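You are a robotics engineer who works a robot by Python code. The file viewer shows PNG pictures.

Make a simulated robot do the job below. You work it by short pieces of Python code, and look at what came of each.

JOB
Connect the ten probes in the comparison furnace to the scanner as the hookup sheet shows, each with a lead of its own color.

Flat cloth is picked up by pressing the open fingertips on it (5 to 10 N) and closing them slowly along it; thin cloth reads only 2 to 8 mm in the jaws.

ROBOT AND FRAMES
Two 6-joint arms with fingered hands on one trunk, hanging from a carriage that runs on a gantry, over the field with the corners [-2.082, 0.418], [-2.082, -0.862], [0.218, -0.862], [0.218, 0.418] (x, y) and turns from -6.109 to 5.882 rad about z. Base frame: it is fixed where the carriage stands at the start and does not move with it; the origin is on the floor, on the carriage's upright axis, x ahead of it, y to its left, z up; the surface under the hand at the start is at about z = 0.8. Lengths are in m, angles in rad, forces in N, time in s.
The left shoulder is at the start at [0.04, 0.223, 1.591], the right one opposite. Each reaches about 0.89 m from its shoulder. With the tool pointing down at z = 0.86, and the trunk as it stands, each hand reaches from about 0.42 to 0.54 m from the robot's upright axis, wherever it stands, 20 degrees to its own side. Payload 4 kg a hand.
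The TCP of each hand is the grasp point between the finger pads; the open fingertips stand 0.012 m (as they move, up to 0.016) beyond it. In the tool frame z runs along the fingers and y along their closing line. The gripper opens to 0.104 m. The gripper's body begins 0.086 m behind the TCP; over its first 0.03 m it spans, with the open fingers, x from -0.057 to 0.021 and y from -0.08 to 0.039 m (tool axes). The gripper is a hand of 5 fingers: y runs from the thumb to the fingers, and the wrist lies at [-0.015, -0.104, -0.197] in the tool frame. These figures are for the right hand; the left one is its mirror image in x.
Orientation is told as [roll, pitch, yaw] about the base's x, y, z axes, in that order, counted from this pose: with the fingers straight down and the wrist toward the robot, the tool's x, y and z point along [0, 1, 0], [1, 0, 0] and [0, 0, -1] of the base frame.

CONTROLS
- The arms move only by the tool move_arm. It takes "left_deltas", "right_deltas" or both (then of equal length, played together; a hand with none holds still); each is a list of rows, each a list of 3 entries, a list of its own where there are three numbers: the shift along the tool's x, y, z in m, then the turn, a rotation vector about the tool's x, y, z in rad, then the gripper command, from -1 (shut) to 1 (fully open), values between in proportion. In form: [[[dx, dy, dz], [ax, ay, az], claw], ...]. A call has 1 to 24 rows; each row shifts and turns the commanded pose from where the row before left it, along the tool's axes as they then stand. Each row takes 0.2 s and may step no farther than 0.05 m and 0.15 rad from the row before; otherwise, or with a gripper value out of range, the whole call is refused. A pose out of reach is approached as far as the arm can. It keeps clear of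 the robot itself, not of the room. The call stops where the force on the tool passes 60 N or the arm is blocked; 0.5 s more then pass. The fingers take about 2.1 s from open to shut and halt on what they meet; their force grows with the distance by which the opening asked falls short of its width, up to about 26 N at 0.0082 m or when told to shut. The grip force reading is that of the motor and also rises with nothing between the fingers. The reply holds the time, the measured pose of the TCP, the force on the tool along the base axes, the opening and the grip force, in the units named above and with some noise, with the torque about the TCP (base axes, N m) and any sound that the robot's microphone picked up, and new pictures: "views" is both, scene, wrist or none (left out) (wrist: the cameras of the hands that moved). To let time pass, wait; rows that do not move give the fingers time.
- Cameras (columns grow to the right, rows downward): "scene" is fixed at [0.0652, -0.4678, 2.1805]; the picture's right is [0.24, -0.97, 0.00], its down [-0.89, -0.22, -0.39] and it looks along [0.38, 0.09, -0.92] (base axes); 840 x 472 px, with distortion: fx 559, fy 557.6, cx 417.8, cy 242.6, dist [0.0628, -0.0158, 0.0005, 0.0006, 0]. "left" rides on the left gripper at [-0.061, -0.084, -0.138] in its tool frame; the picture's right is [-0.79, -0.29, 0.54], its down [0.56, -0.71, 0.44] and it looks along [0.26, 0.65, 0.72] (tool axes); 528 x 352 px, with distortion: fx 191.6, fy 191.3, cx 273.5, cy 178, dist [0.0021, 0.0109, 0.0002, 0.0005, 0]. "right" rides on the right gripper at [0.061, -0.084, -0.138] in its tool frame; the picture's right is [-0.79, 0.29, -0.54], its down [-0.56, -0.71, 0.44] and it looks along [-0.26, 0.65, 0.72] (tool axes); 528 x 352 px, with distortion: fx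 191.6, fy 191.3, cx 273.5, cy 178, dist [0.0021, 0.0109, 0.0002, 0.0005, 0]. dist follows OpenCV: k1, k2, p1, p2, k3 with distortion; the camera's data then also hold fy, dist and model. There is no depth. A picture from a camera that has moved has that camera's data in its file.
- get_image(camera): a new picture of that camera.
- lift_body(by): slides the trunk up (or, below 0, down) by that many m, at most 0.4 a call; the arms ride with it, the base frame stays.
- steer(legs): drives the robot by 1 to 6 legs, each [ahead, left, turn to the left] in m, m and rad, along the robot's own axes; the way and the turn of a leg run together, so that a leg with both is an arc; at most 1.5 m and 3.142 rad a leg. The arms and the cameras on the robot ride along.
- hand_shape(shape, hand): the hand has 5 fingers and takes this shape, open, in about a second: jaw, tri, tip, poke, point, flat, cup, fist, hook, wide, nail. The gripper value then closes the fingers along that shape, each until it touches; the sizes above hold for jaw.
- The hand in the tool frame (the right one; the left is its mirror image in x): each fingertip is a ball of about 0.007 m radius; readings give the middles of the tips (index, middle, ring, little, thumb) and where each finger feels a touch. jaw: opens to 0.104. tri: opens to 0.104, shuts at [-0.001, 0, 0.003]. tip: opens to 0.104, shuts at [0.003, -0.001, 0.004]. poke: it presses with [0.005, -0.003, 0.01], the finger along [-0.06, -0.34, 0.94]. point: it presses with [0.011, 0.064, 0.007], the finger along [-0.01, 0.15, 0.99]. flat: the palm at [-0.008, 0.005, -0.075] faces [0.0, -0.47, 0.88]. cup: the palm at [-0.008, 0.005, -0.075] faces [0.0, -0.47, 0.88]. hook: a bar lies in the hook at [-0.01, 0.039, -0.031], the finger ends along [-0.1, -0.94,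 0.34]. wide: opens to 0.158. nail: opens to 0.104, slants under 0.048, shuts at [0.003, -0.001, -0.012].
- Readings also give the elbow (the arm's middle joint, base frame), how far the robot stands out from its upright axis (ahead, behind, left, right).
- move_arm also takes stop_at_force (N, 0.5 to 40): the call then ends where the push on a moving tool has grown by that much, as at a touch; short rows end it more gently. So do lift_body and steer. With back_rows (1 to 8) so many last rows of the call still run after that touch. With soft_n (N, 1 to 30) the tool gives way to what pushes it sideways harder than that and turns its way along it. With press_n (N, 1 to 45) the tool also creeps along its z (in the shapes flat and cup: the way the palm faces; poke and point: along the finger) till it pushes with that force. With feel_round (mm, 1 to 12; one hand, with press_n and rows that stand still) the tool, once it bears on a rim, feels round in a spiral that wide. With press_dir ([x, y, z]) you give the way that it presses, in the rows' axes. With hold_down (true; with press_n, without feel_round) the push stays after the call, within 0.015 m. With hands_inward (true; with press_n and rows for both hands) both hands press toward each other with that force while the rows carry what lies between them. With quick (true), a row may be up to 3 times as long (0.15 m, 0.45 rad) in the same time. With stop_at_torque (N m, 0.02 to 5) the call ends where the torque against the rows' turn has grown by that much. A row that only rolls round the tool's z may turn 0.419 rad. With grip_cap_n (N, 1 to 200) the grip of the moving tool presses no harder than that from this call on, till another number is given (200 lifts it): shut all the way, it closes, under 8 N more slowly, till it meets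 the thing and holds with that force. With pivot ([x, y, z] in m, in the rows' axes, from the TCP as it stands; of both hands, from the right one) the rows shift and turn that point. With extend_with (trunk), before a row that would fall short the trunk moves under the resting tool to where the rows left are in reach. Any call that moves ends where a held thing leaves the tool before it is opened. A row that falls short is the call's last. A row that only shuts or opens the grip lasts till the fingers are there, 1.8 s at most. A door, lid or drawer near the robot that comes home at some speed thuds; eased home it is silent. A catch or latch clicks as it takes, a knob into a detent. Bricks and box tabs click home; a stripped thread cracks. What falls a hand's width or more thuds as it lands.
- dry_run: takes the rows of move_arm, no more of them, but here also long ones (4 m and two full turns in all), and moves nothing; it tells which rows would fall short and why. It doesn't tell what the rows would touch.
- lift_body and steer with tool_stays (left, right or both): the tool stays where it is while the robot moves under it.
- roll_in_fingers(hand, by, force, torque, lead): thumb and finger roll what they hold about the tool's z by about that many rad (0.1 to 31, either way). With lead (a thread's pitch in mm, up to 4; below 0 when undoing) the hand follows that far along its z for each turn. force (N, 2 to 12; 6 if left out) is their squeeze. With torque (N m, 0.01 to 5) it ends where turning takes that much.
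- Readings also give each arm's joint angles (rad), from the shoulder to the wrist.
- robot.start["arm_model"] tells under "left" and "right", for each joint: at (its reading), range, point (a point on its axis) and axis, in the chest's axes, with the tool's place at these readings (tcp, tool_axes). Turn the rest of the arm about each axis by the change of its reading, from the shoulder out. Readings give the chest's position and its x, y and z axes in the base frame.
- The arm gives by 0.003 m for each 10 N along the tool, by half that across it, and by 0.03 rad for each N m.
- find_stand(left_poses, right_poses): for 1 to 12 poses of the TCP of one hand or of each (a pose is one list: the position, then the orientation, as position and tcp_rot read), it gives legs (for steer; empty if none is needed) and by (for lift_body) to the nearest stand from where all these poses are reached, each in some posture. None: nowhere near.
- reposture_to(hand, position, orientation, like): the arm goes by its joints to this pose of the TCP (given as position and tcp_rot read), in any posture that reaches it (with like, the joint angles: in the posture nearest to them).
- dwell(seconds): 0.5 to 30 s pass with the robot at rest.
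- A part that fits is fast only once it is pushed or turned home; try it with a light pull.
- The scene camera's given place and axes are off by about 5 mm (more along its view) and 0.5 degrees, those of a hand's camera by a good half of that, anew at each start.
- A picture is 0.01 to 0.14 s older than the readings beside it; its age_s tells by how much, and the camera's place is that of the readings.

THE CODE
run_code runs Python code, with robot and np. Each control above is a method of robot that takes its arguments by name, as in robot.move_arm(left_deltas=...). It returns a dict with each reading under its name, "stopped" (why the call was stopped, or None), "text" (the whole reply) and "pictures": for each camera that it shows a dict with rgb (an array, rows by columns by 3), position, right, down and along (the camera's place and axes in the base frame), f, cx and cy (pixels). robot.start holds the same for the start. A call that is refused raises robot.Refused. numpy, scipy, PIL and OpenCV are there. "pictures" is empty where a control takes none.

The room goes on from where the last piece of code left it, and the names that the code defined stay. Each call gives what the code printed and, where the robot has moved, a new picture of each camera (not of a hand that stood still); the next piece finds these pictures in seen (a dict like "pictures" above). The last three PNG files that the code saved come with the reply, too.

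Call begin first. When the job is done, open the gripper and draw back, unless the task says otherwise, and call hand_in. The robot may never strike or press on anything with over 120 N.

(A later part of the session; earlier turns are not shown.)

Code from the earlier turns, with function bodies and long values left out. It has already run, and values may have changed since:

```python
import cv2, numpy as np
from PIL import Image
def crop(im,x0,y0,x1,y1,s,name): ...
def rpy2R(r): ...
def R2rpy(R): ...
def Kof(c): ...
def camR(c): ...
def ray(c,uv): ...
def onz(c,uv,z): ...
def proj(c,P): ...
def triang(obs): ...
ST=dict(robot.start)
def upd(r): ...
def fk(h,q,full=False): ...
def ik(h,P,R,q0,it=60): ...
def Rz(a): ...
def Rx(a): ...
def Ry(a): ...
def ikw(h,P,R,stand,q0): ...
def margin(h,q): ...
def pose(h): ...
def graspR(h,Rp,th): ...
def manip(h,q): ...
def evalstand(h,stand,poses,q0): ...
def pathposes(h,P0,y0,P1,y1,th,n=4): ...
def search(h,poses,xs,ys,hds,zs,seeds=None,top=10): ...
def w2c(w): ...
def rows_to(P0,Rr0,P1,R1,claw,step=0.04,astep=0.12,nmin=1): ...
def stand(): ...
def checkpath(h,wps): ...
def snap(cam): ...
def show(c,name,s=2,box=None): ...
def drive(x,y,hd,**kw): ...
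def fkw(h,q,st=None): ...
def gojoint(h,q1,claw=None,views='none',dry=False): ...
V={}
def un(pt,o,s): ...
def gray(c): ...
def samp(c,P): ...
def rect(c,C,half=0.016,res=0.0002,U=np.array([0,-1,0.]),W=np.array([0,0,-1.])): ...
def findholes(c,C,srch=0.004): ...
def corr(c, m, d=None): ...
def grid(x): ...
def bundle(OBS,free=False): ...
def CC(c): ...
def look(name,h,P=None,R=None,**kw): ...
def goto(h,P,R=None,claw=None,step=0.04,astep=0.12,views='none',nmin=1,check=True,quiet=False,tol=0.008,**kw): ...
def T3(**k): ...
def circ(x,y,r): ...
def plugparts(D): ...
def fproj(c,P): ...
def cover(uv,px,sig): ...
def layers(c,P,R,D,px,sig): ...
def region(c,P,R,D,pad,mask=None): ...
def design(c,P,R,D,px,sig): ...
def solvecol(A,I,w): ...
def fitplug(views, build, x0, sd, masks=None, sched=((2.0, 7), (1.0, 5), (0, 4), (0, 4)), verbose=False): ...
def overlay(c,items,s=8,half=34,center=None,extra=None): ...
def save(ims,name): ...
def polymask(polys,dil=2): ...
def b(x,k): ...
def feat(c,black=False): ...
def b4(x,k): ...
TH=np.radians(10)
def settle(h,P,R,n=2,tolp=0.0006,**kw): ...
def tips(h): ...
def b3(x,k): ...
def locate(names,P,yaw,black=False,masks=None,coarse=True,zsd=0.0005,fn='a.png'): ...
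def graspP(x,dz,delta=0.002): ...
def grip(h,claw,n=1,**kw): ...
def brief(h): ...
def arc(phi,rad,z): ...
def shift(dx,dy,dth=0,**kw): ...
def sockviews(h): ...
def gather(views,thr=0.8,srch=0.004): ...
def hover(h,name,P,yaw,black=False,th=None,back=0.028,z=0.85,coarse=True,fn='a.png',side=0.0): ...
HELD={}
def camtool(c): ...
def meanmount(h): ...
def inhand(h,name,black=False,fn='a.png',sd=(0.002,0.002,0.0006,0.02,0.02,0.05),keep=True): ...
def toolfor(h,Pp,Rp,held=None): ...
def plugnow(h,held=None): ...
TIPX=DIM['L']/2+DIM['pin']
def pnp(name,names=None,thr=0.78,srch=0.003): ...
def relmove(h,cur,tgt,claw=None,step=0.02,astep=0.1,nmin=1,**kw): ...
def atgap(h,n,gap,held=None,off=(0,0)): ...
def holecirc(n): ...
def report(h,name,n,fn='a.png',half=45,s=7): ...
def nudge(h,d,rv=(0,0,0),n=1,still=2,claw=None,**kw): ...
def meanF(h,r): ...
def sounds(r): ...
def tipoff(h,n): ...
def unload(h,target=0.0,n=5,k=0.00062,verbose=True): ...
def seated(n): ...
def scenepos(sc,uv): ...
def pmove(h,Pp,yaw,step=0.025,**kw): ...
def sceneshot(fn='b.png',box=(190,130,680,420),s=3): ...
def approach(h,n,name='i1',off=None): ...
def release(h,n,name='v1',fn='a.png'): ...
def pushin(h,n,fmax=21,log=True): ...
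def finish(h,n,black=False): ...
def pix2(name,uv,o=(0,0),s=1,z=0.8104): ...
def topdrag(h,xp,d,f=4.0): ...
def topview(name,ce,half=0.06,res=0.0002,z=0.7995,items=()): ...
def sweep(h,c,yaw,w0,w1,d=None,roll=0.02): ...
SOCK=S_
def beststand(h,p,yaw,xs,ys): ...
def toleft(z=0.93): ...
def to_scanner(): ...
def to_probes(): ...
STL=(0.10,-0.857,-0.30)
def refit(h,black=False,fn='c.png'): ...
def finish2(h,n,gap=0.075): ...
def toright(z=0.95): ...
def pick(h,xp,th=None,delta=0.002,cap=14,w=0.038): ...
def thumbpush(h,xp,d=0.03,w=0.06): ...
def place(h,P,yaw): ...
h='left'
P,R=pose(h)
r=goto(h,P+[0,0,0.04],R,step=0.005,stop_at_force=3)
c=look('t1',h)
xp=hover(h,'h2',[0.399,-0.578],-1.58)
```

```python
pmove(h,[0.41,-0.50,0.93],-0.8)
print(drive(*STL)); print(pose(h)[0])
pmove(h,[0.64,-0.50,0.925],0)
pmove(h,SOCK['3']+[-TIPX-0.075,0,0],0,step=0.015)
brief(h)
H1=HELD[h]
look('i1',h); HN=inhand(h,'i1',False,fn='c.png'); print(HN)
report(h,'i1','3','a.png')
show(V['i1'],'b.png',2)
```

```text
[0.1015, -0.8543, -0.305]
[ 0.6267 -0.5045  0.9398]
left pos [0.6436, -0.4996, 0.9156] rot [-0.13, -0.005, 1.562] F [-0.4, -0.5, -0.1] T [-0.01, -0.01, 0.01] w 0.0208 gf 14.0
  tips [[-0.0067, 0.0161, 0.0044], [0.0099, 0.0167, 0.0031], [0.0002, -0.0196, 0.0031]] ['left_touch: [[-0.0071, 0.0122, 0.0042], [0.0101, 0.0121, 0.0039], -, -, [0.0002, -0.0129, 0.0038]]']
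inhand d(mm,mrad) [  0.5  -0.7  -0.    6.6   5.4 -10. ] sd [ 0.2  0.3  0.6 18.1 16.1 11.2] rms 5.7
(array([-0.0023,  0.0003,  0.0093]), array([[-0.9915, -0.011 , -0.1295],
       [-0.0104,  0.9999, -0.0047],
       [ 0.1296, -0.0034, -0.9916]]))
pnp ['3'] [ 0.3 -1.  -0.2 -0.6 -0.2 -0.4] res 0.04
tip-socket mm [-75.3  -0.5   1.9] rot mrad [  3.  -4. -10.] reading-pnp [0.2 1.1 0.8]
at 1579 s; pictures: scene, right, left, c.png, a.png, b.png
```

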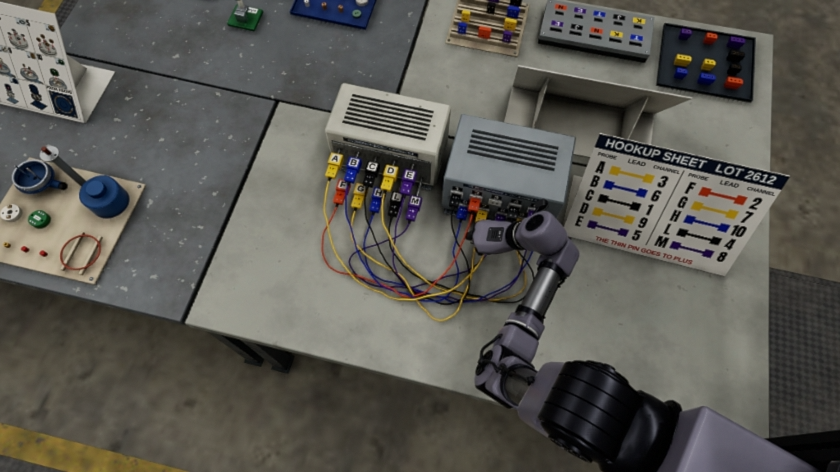

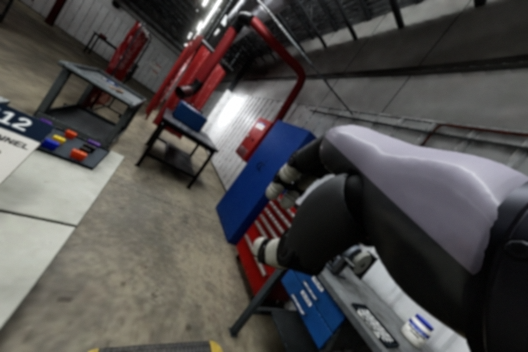

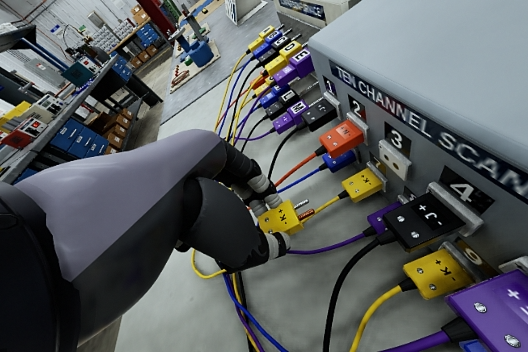

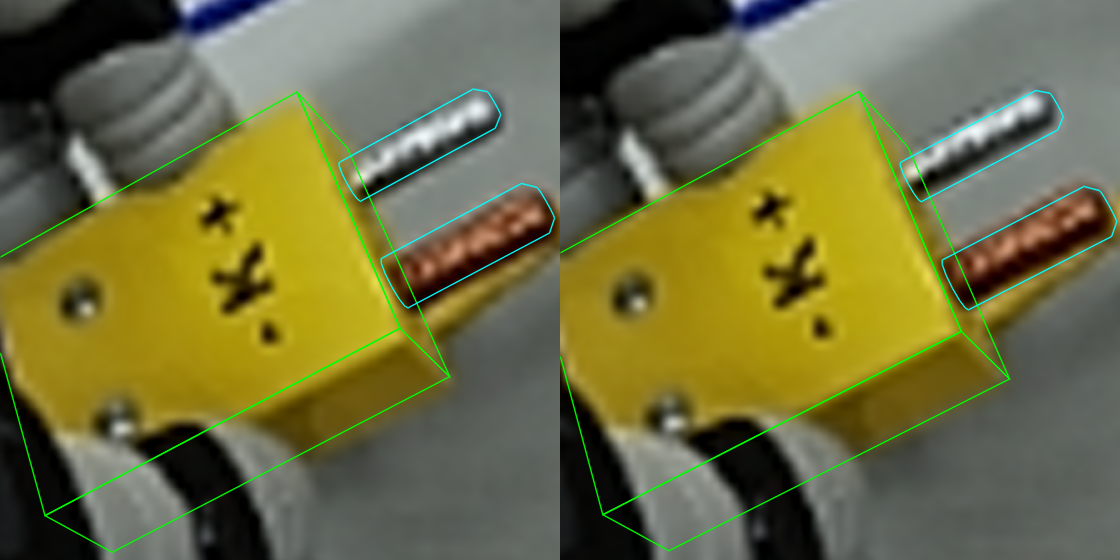

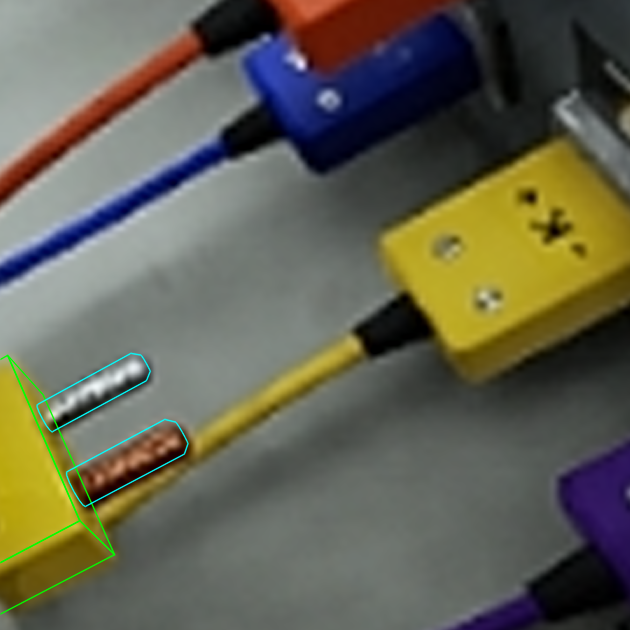

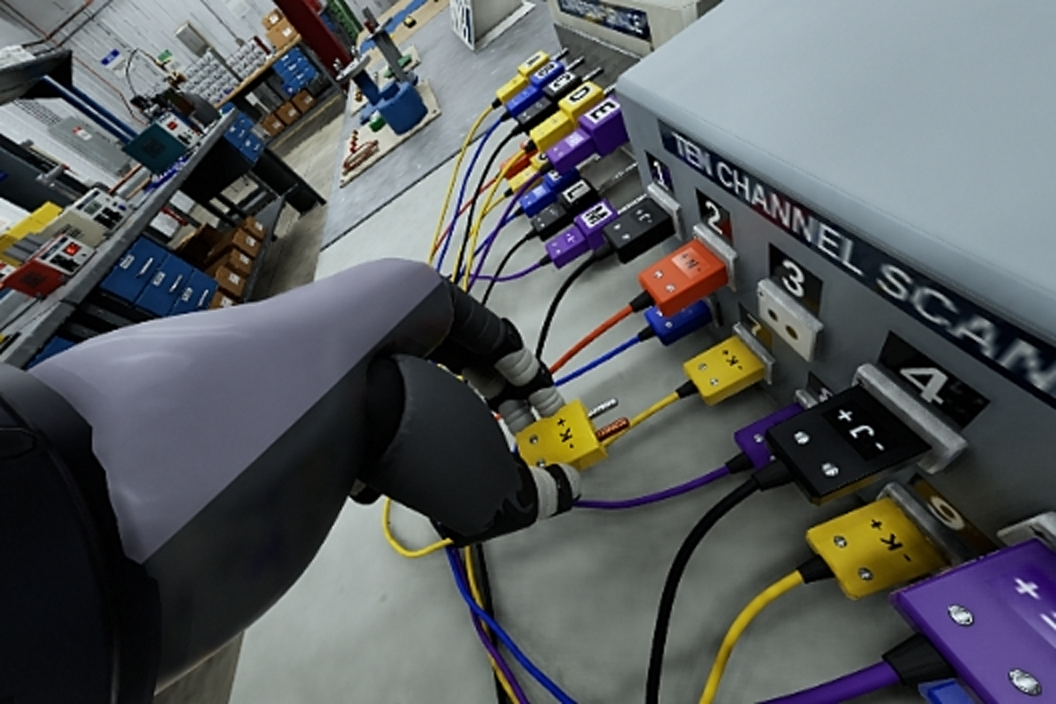

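```python
HELD[h]=HN
grip(h,-1,1,grip_cap_n=22)
look('i1',h); HN=inhand(h,'i1',False,fn=None); HELD[h]=HN
approach(h,'3',off=(0.0005,-0.001))
look('i4',h); brief(h)
HN=inhand(h,'i4',False,fn='c.png')
report(h,'i4','3','a.png',half=30,s=14)
show(V['i4'],'b.png',10,(250,170,350,250))
```

```text
inhand d(mm,mrad) [ 0.   0.4 -0.   6.1  4.2  4.6] sd [ 0.2  0.3  0.6 18.1 16.2 11.2] rms 6.1
pnp ['3'] [ 0.2 -1.1 -0.2 -0.7 -0.1 -0.3] res 0.04
tip-socket mm [-74.9  -1.    1.5] rot mrad [ 16.   5. -14.] reading-pnp [0.2 1.2 0.8]
pnp: no holes
tip-socket mm [-45.3   0.7  -0.5] rot mrad [3. 3. 5.] reading-pnp [-0.4 -0.2  0. ]
at gap [-5.2  1.8 -0.7]
left pos [0.7123, -0.4986, 0.9123] rot [-0.132, 0.008, 1.581] F [0.5, -0.6, -0.3] T [-0.03, 0.01, 0.01] w 0.0185 gf 21.8
  tips [[-0.0075, 0.0167, 0.0043], [0.0099, 0.0167, 0.0031], [0.0002, -0.0183, 0.0026]] ['left_mean force: [-0.09, 0.13, -0.35]', 'left_touch: [[-0.0067, 0.0113, 0.0038], [0.0095, 0.0121, 0.0034], -, -, [0.0002, -0.0131, 0.0026]]']
inhand d(mm,mrad) [-0.2  0.5  0.1 16.1 -2.   8.4] sd [ 0.2  0.4  0.6 18.6 17.2 13.6] rms 7.4
pnp: no holes
tip-socket mm [-4.6  1.4 -1.3] rot mrad [2. 2. 4.] reading-pnp [-0.9  0.3  0.4]
at 1585 s; pictures: scene, left, c.png, a.png, b.png
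```

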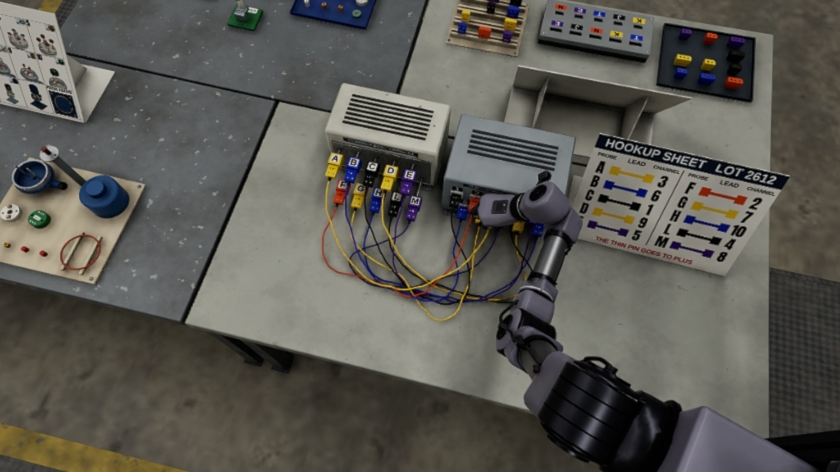

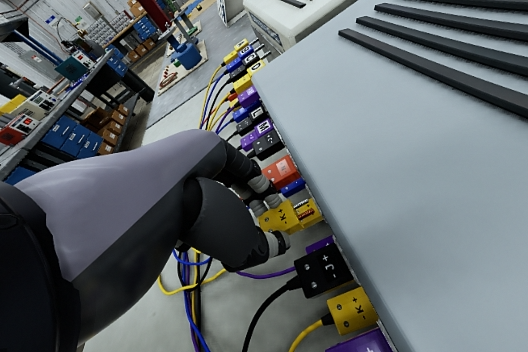

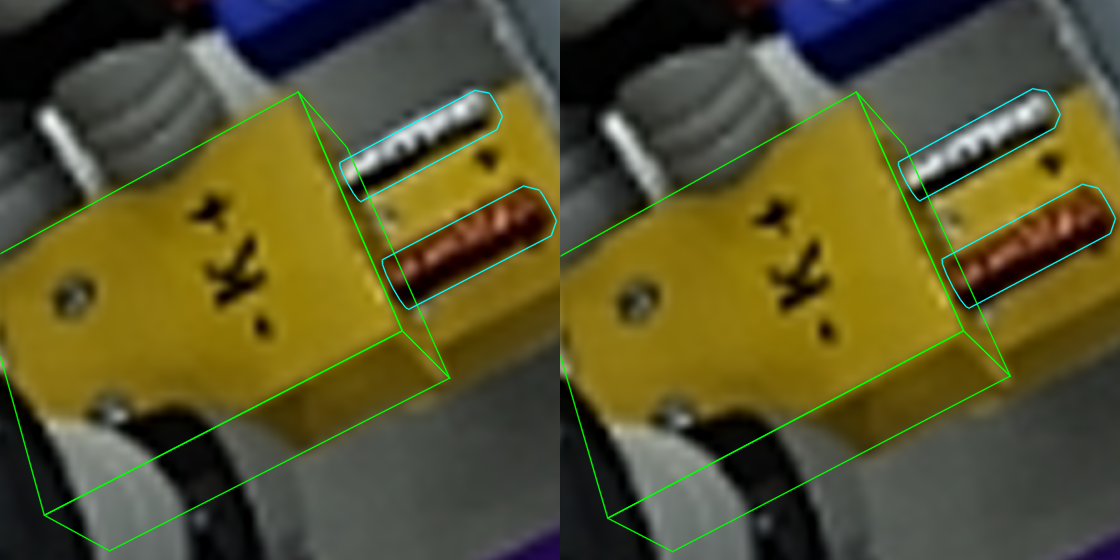

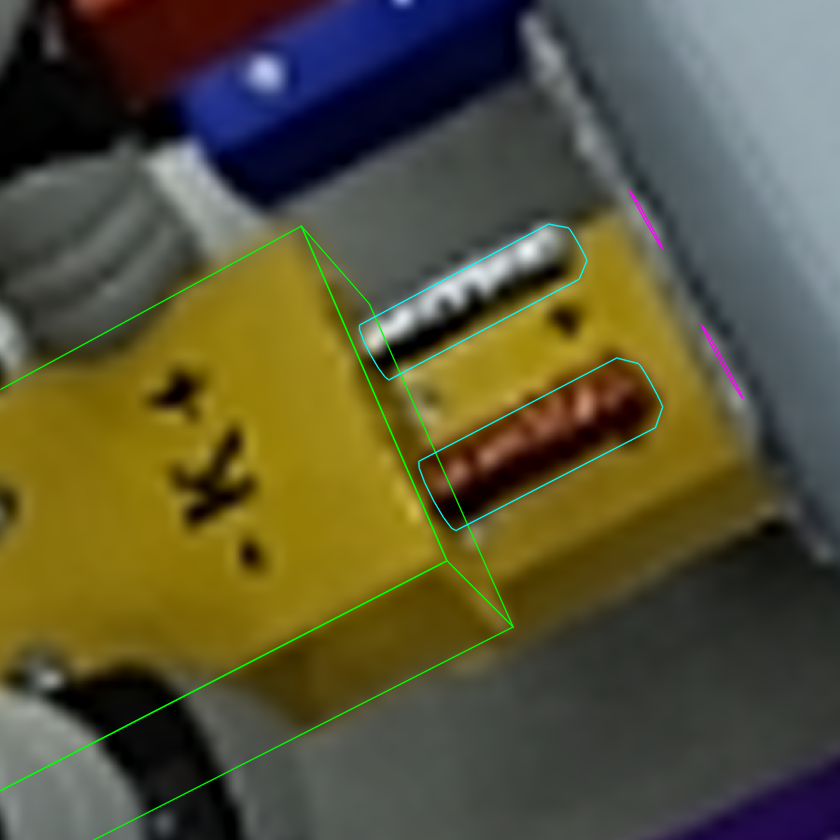

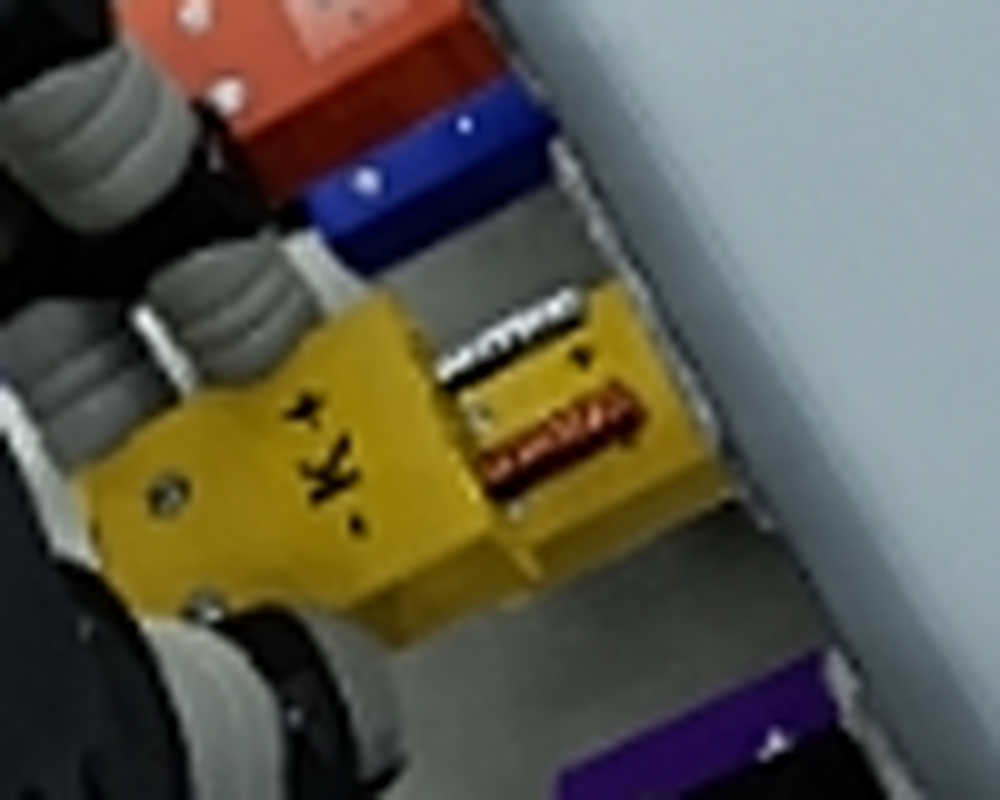

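```python
def pushin2(h,n,fmax=21):
    snapd=0;F=np.zeros(3);t=tipoff(h,n);L=[]
    try:
      for i in range(30):
        lat=np.clip(F[1:]*0.00025,-0.0008,0.0008)*(np.abs(F[1:])>0.9) if t[0]>3 else (0,0)
        r=nudge(h,[0.0015 if t[0]<3 else 0.002,*lat],still=3);F=meanF(h,r);t=tipoff(h,n);s=sounds(r)
        L.append(f'{t} {np.round(F,1)} {s if s else ""} w {ST[h+"_grip_width"]}')
        if snapd: snapd+=1
        if any('snap' in a or 'click' in a for a in s): snapd=1
        if snapd and (snapd>=3 or (snapd>=2 and -F[0]>15)): return True
        if t[0]<3.0 and -F[0]>4.5:
            nudge(h,[-0.004,0,0],still=1); return False
        elif np.linalg.norm(F)>fmax or t[0]>21: return False
      return False
    finally: print('\n'.join(L))
nudge(h,[0.001,-0.0007,-0.0004],still=2); print(tipoff(h,'3'))
ok=pushin2(h,'3'); print(ok); brief(h)
look('i5',h); show(V['i5'],'b.png',10,(250,170,350,250))
```

```text
[-2.8 -0.  -2.1]
[-2.2  0.7 -2.8] [ 0.   0.1 -0.2]  w 0.0185
[ 0.9  1.  -3.4] [ 0.3  0.2 -0.6]  w 0.0185
[ 1.2  0.7 -2.8] [-0.4  0.3 -0.2]  w 0.0185
[ 3.7  0.9 -2.7] [-1.6 -0.6  0.1]  w 0.0185
[ 3.9  1.8 -2.6] [-2.8 -0.4  0.1]  w 0.0178
[ 4.2  1.9 -2.9] [-4.5 -1.   0.4]  w 0.0175
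[ 7.6  1.9 -3. ] [-2.9 -0.5  0.2]  w 0.0175
[ 8.2  2.8 -2.4] [-5.3 -0.9  1. ]  w 0.0175
[ 9.2  2.7 -3.4] [-10.2  -1.6   2.9]  w 0.0172
[11.   1.1 -2.4] [-10.4  -1.1   1.9]  w 0.0172
[11.   1.5 -1.4] [-11.5  -0.2   1.8]  w 0.0172
[12.2  0.5 -1.9] [-13.2  -1.    2.6]  w 0.0172
[16.5  1.4 -2.3] [-10.1   0.4   0.2] ['heard: snap'] w 0.0172
[17.   1.5 -2.7] [-13.9   0.4   2.9]  w 0.0172
[16.2  1.6 -2.3] [-16.3  -0.2   2.7]  w 0.018
True
left pos [0.7341, -0.4988, 0.9112] rot [-0.122, 0.009, 1.581] F [-16.0, 0.3, 2.3] T [0.09, 0.08, 0.19] w 0.018 gf 21.9
  tips [[-0.0072, 0.0161, 0.0042], [0.0093, 0.0172, 0.0028], [0.0016, -0.018, 0.0033]] ['left_mean force: [-16.28, -0.22, 2.69]', 'left_touch: [[-0.0069, 0.0108, 0.0035], [0.0103, 0.0118, 0.0033], -, -, [0.0021, -0.0133, 0.0036]]']
at 1600 s; pictures: scene, left, b.png
```

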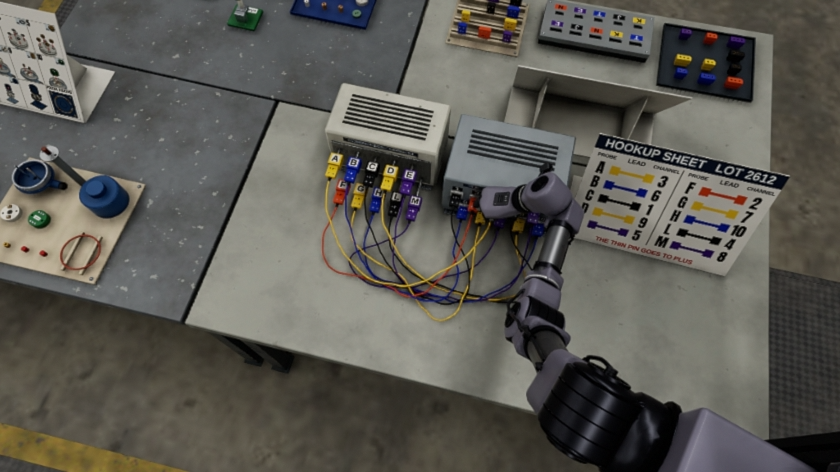

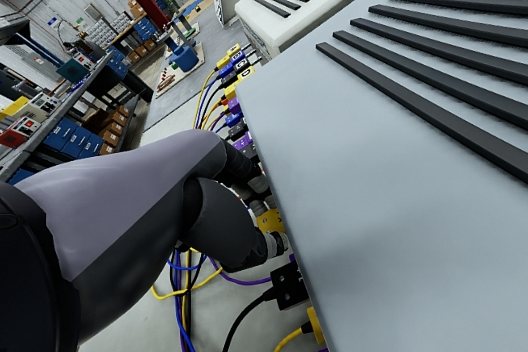

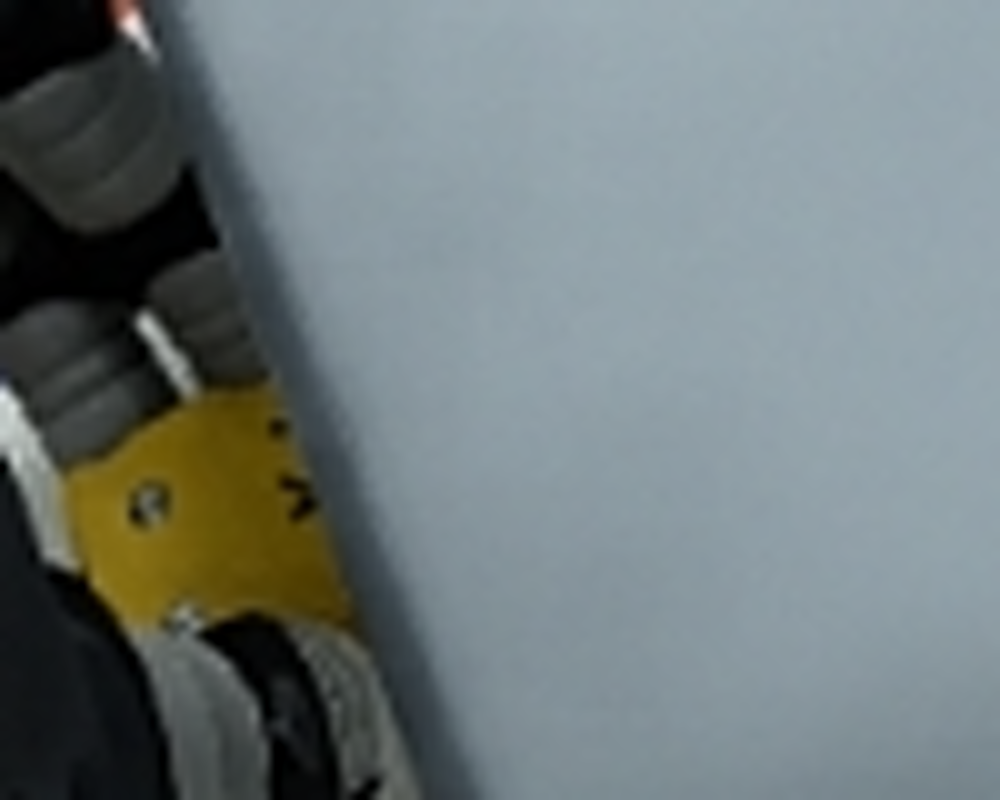

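```python
release(h,'3'); show(V['v1'],'b.png',3)
```

```text
rest [15.3  1.  -2.3] pull [ 4.9   0.48 -0.6 ] [15.1  1.1 -2.1] []
pnp: no holes
at 1617 s; pictures: scene, left, a.png, b.png
```

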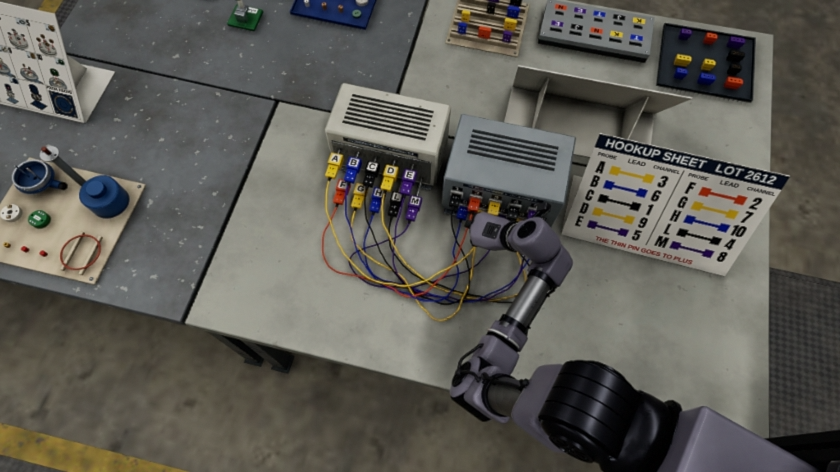

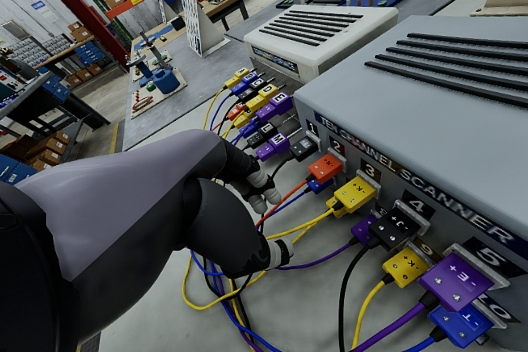

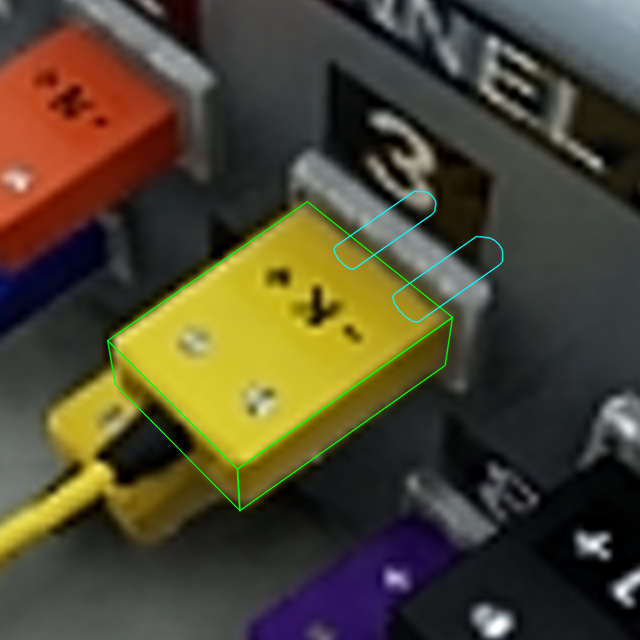

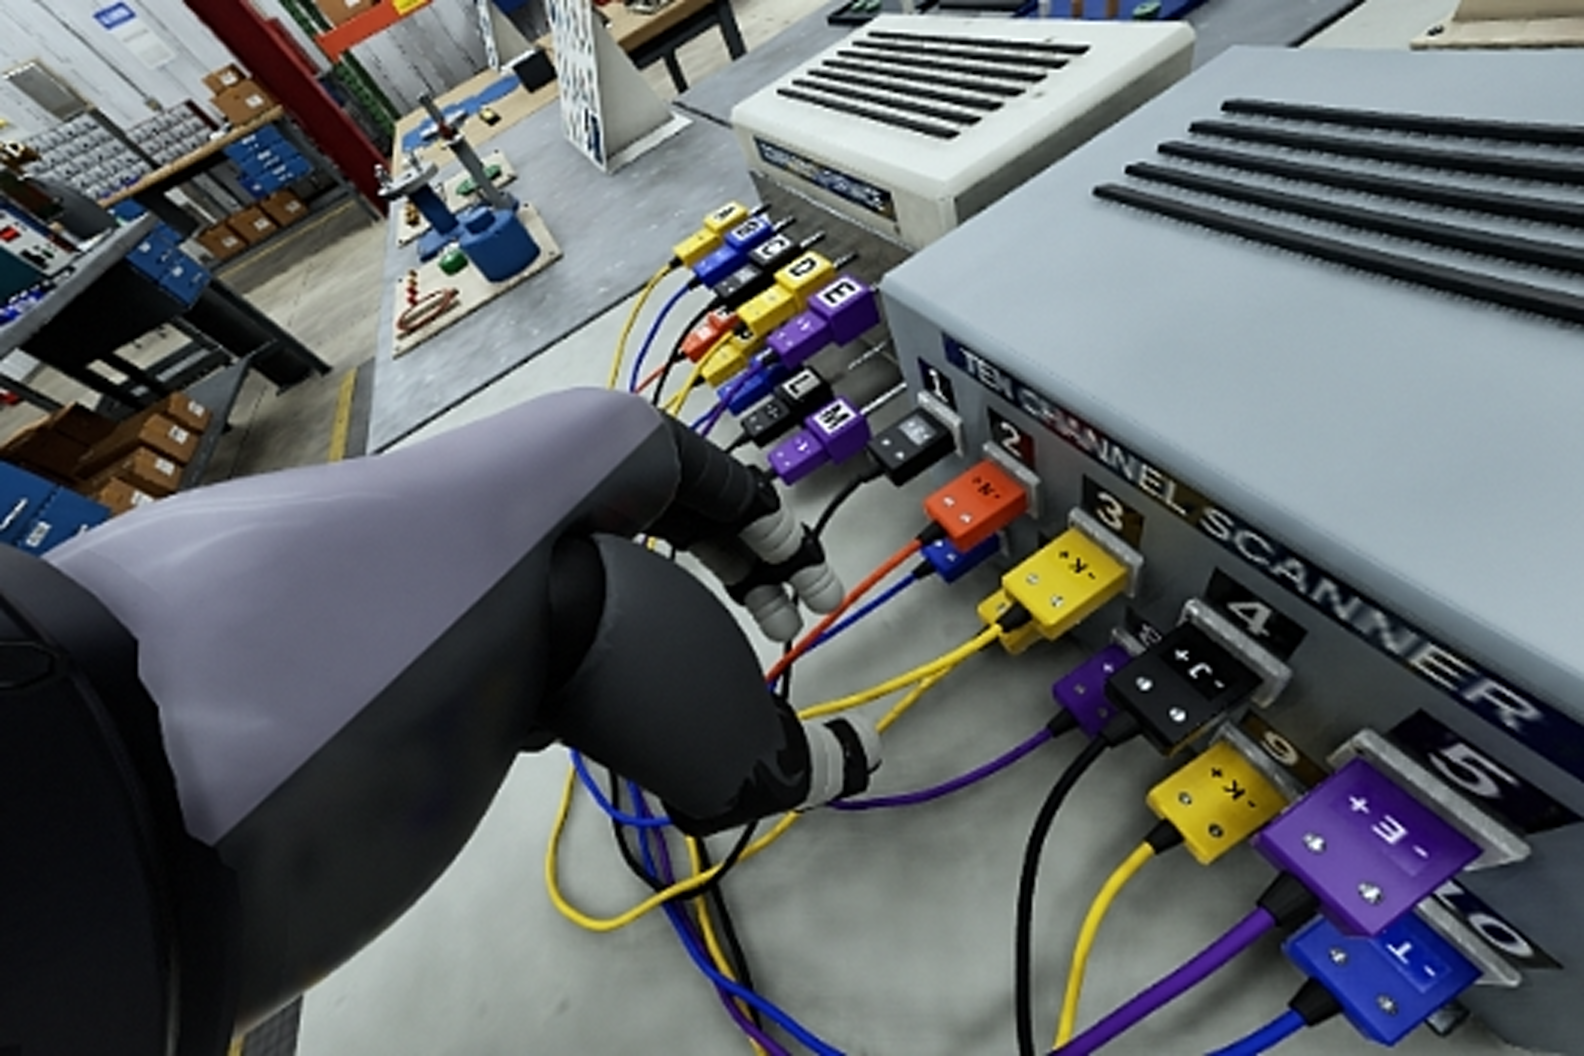

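```python
print({k:np.round(v,4).tolist() for k,v in SOCK.items()})
Rv=graspR(h,Rz(-0.9),np.radians(10))
look('f1',h,np.array([0.62,-0.50,0.98]),Rv,step=0.02)
def allover(name,ns,fn,s=6,half=26):
    cc=CC(V[name]);ims=[overlay(cc,[seated(n)],s=s,half=half) for n in ns]
    k=(len(ims)+1)//2
    rows=[np.hstack(ims[:k]),np.hstack(ims[k:]+[np.zeros_like(ims[0])]*(2*k-len(ims)))]
    Image.fromarray(np.vstack(rows).astype(np.uint8)).save(fn)
show(V['f1'],'b.png',3)
allover('f1',[str(i) for i in range(1,11)],'a.png')
```

```text
{'A': [0.7574, -0.0695, 0.9042], 'B': [0.7575, -0.1195, 0.9042], 'C': [0.7575, -0.1695, 0.9042], 'D': [0.7575, -0.2195, 0.9042], 'E': [0.7576, -0.2695, 0.9042], 'F': [0.7175, -0.0945, 0.8442], 'G': [0.7175, -0.1445, 0.8442], 'H': [0.7176, -0.1945, 0.8442], 'L': [0.7176, -0.2445, 0.8442], 'M': [0.7176, -0.2945, 0.8442], '1': [0.7537, -0.3995, 0.9041], '2': [0.7538, -0.4495, 0.9041], '3': [0.7538, -0.4995, 0.9041], '4': [0.7539, -0.5495, 0.9041], '5': [0.7539, -0.5995, 0.9041], '6': [0.7537, -0.4245, 0.8441], '7': [0.7538, -0.4745, 0.8441], '8': [0.7538, -0.5245, 0.8441], '9': [0.7539, -0.5745, 0.8441], '10': [0.7539, -0.6245, 0.8441]}
at 1619 s; pictures: scene, left, b.png, a.png
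```

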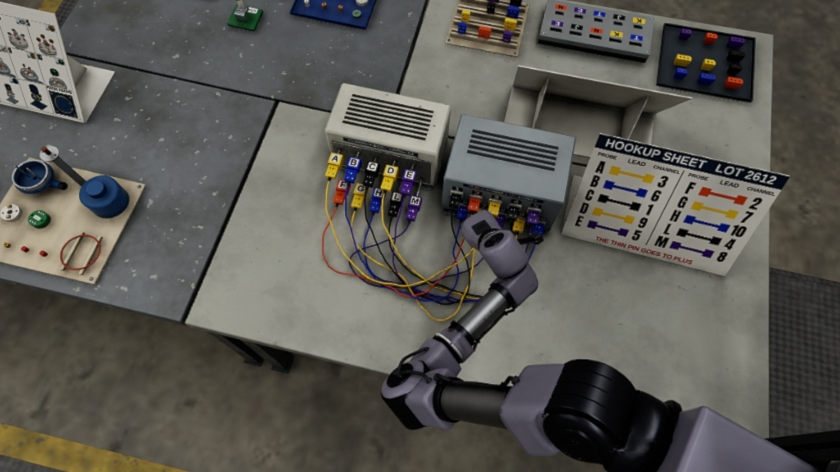

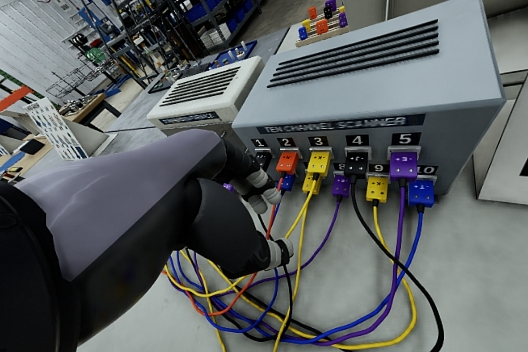

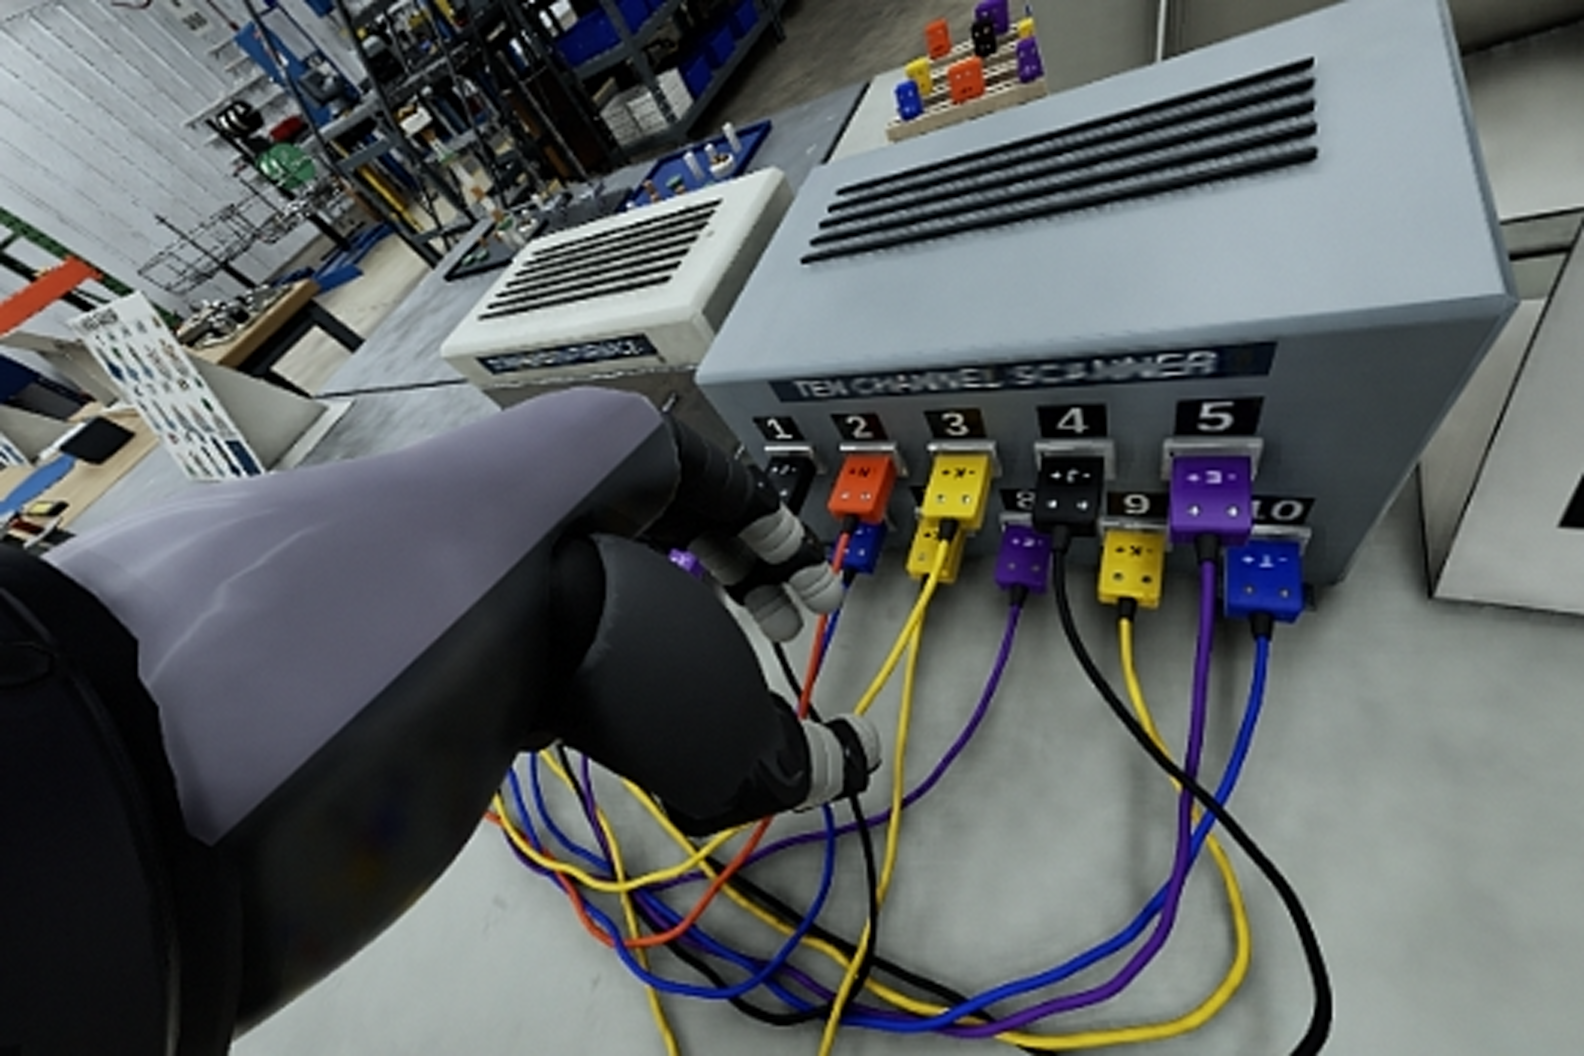

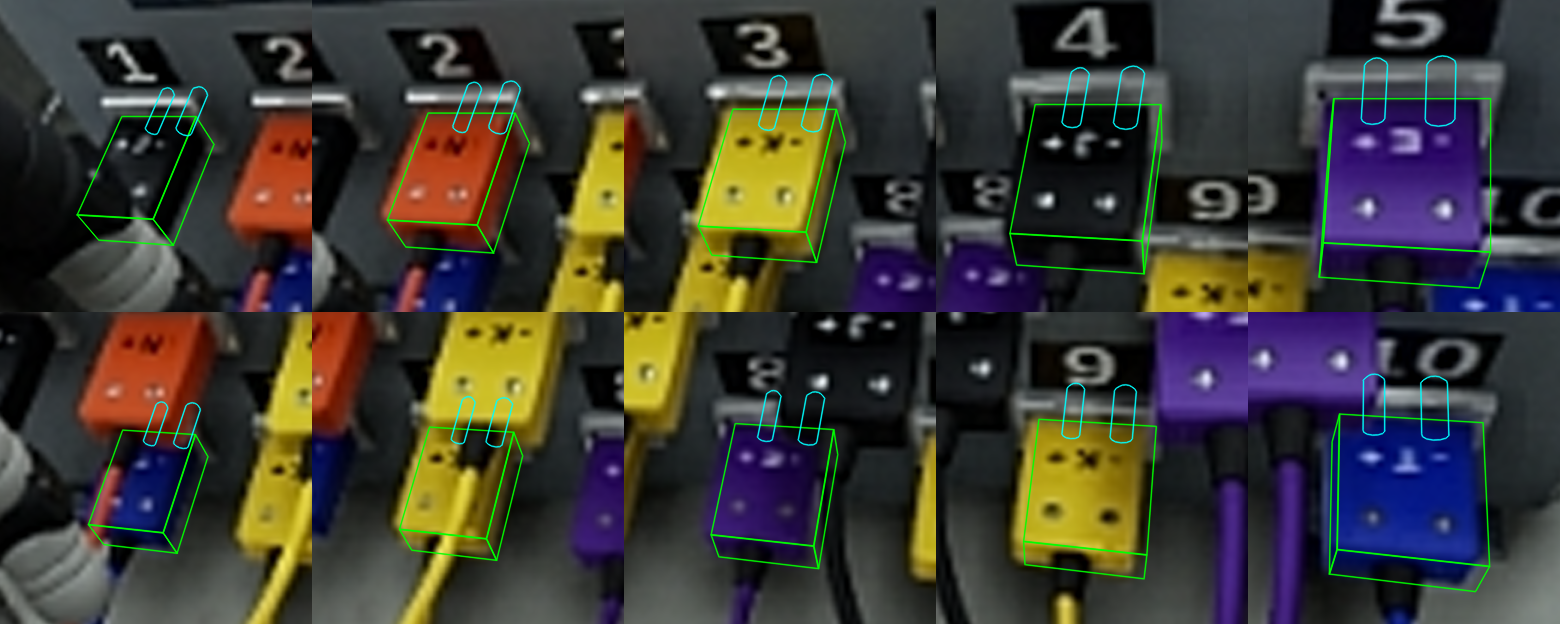

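```python
Rv=graspR(h,Rz(-0.9),np.radians(10))
goto(h,np.array([0.58,-0.50,1.0]),Rv,step=0.02)
print(ST['robot x, y, heading'])
print(drive(0.10,-0.55,-0.30)); print(pose(h)[0])
P,R=pose(h)
look('f2',h,np.array([0.60,-0.17,0.98]),Rv,step=0.02)
show(V['f2'],'b.png',3)
allover('f2',list('ABCDEFGHLM'),'a.png')
```

```text
[0.1006, -0.8561, -0.304]
[0.1057, -0.5511, -0.31]
[ 0.5815 -0.2001  0.9974]
at 1624 s; pictures: scene, right, left, b.png, a.png
```

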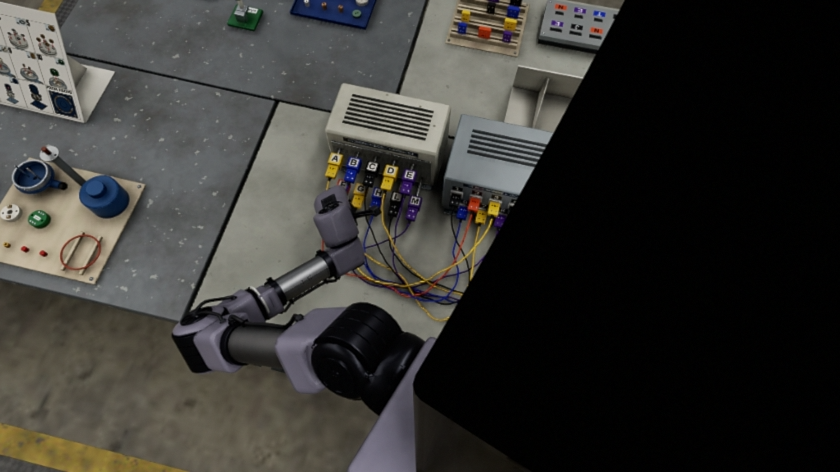

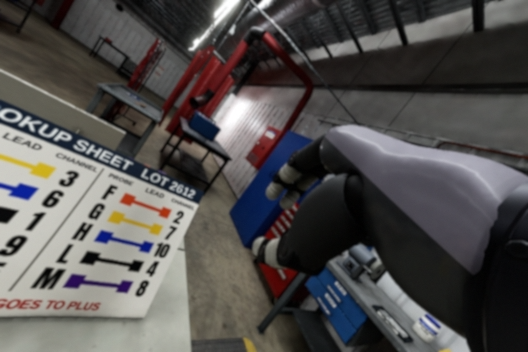

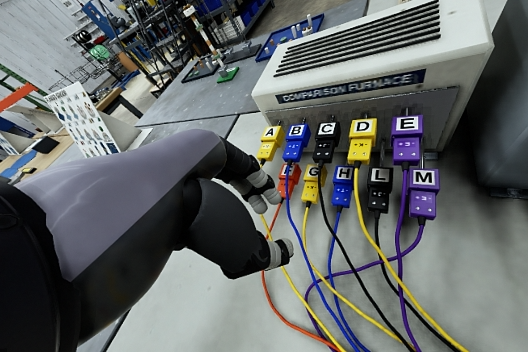

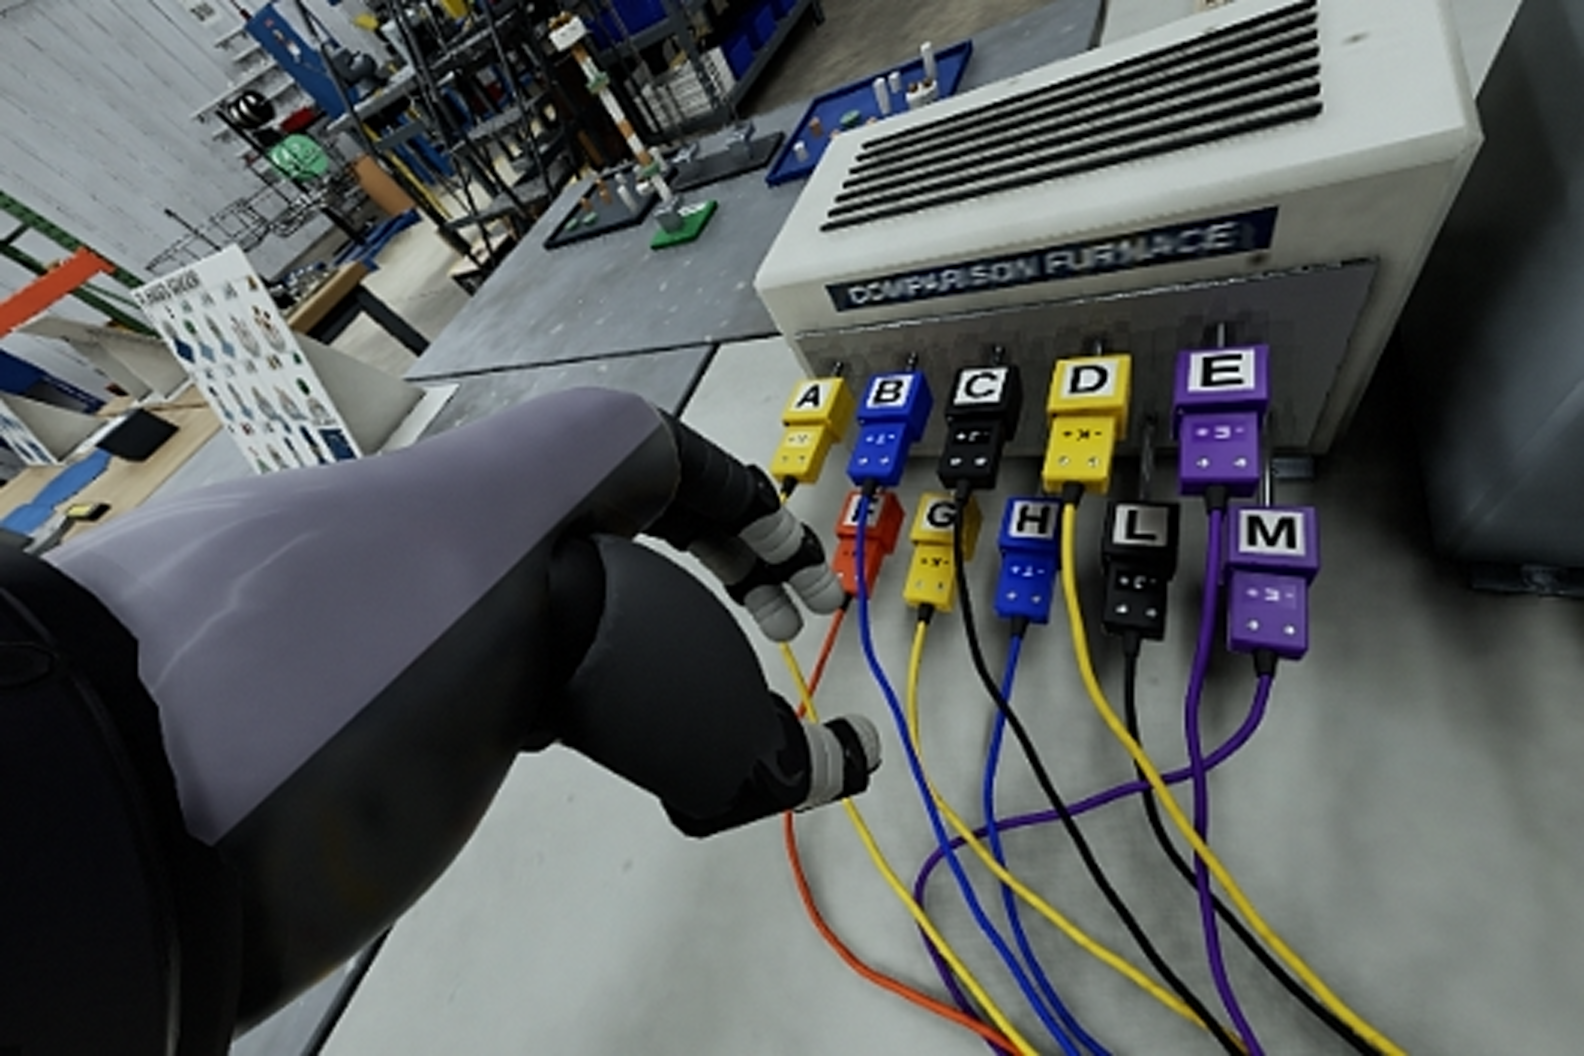

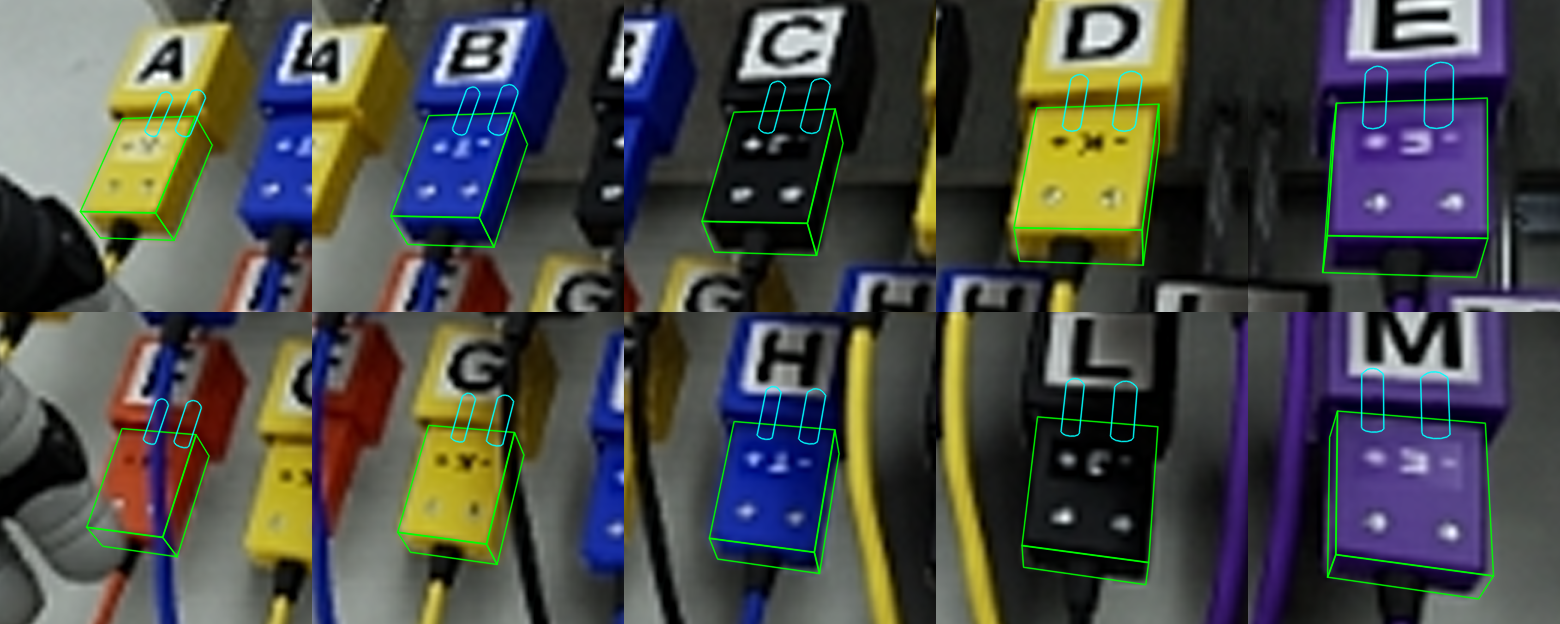

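```python
Rv=graspR(h,Rz(-0.9),np.radians(-10))
goto(h,np.array([0.52,-0.20,0.98]),Rv,step=0.02)
look('f3',h,np.array([0.50,-0.22,0.94]),Rv,step=0.015)
show(V['f3'],'a.png',4,(200,40,528,352))
look('f4',h,np.array([0.50,-0.32,0.94]),Rv,step=0.015)
show(V['f4'],'b.png',4,(200,40,528,352))
```

```text
at 1630 s; pictures: scene, left, a.png, b.png
```

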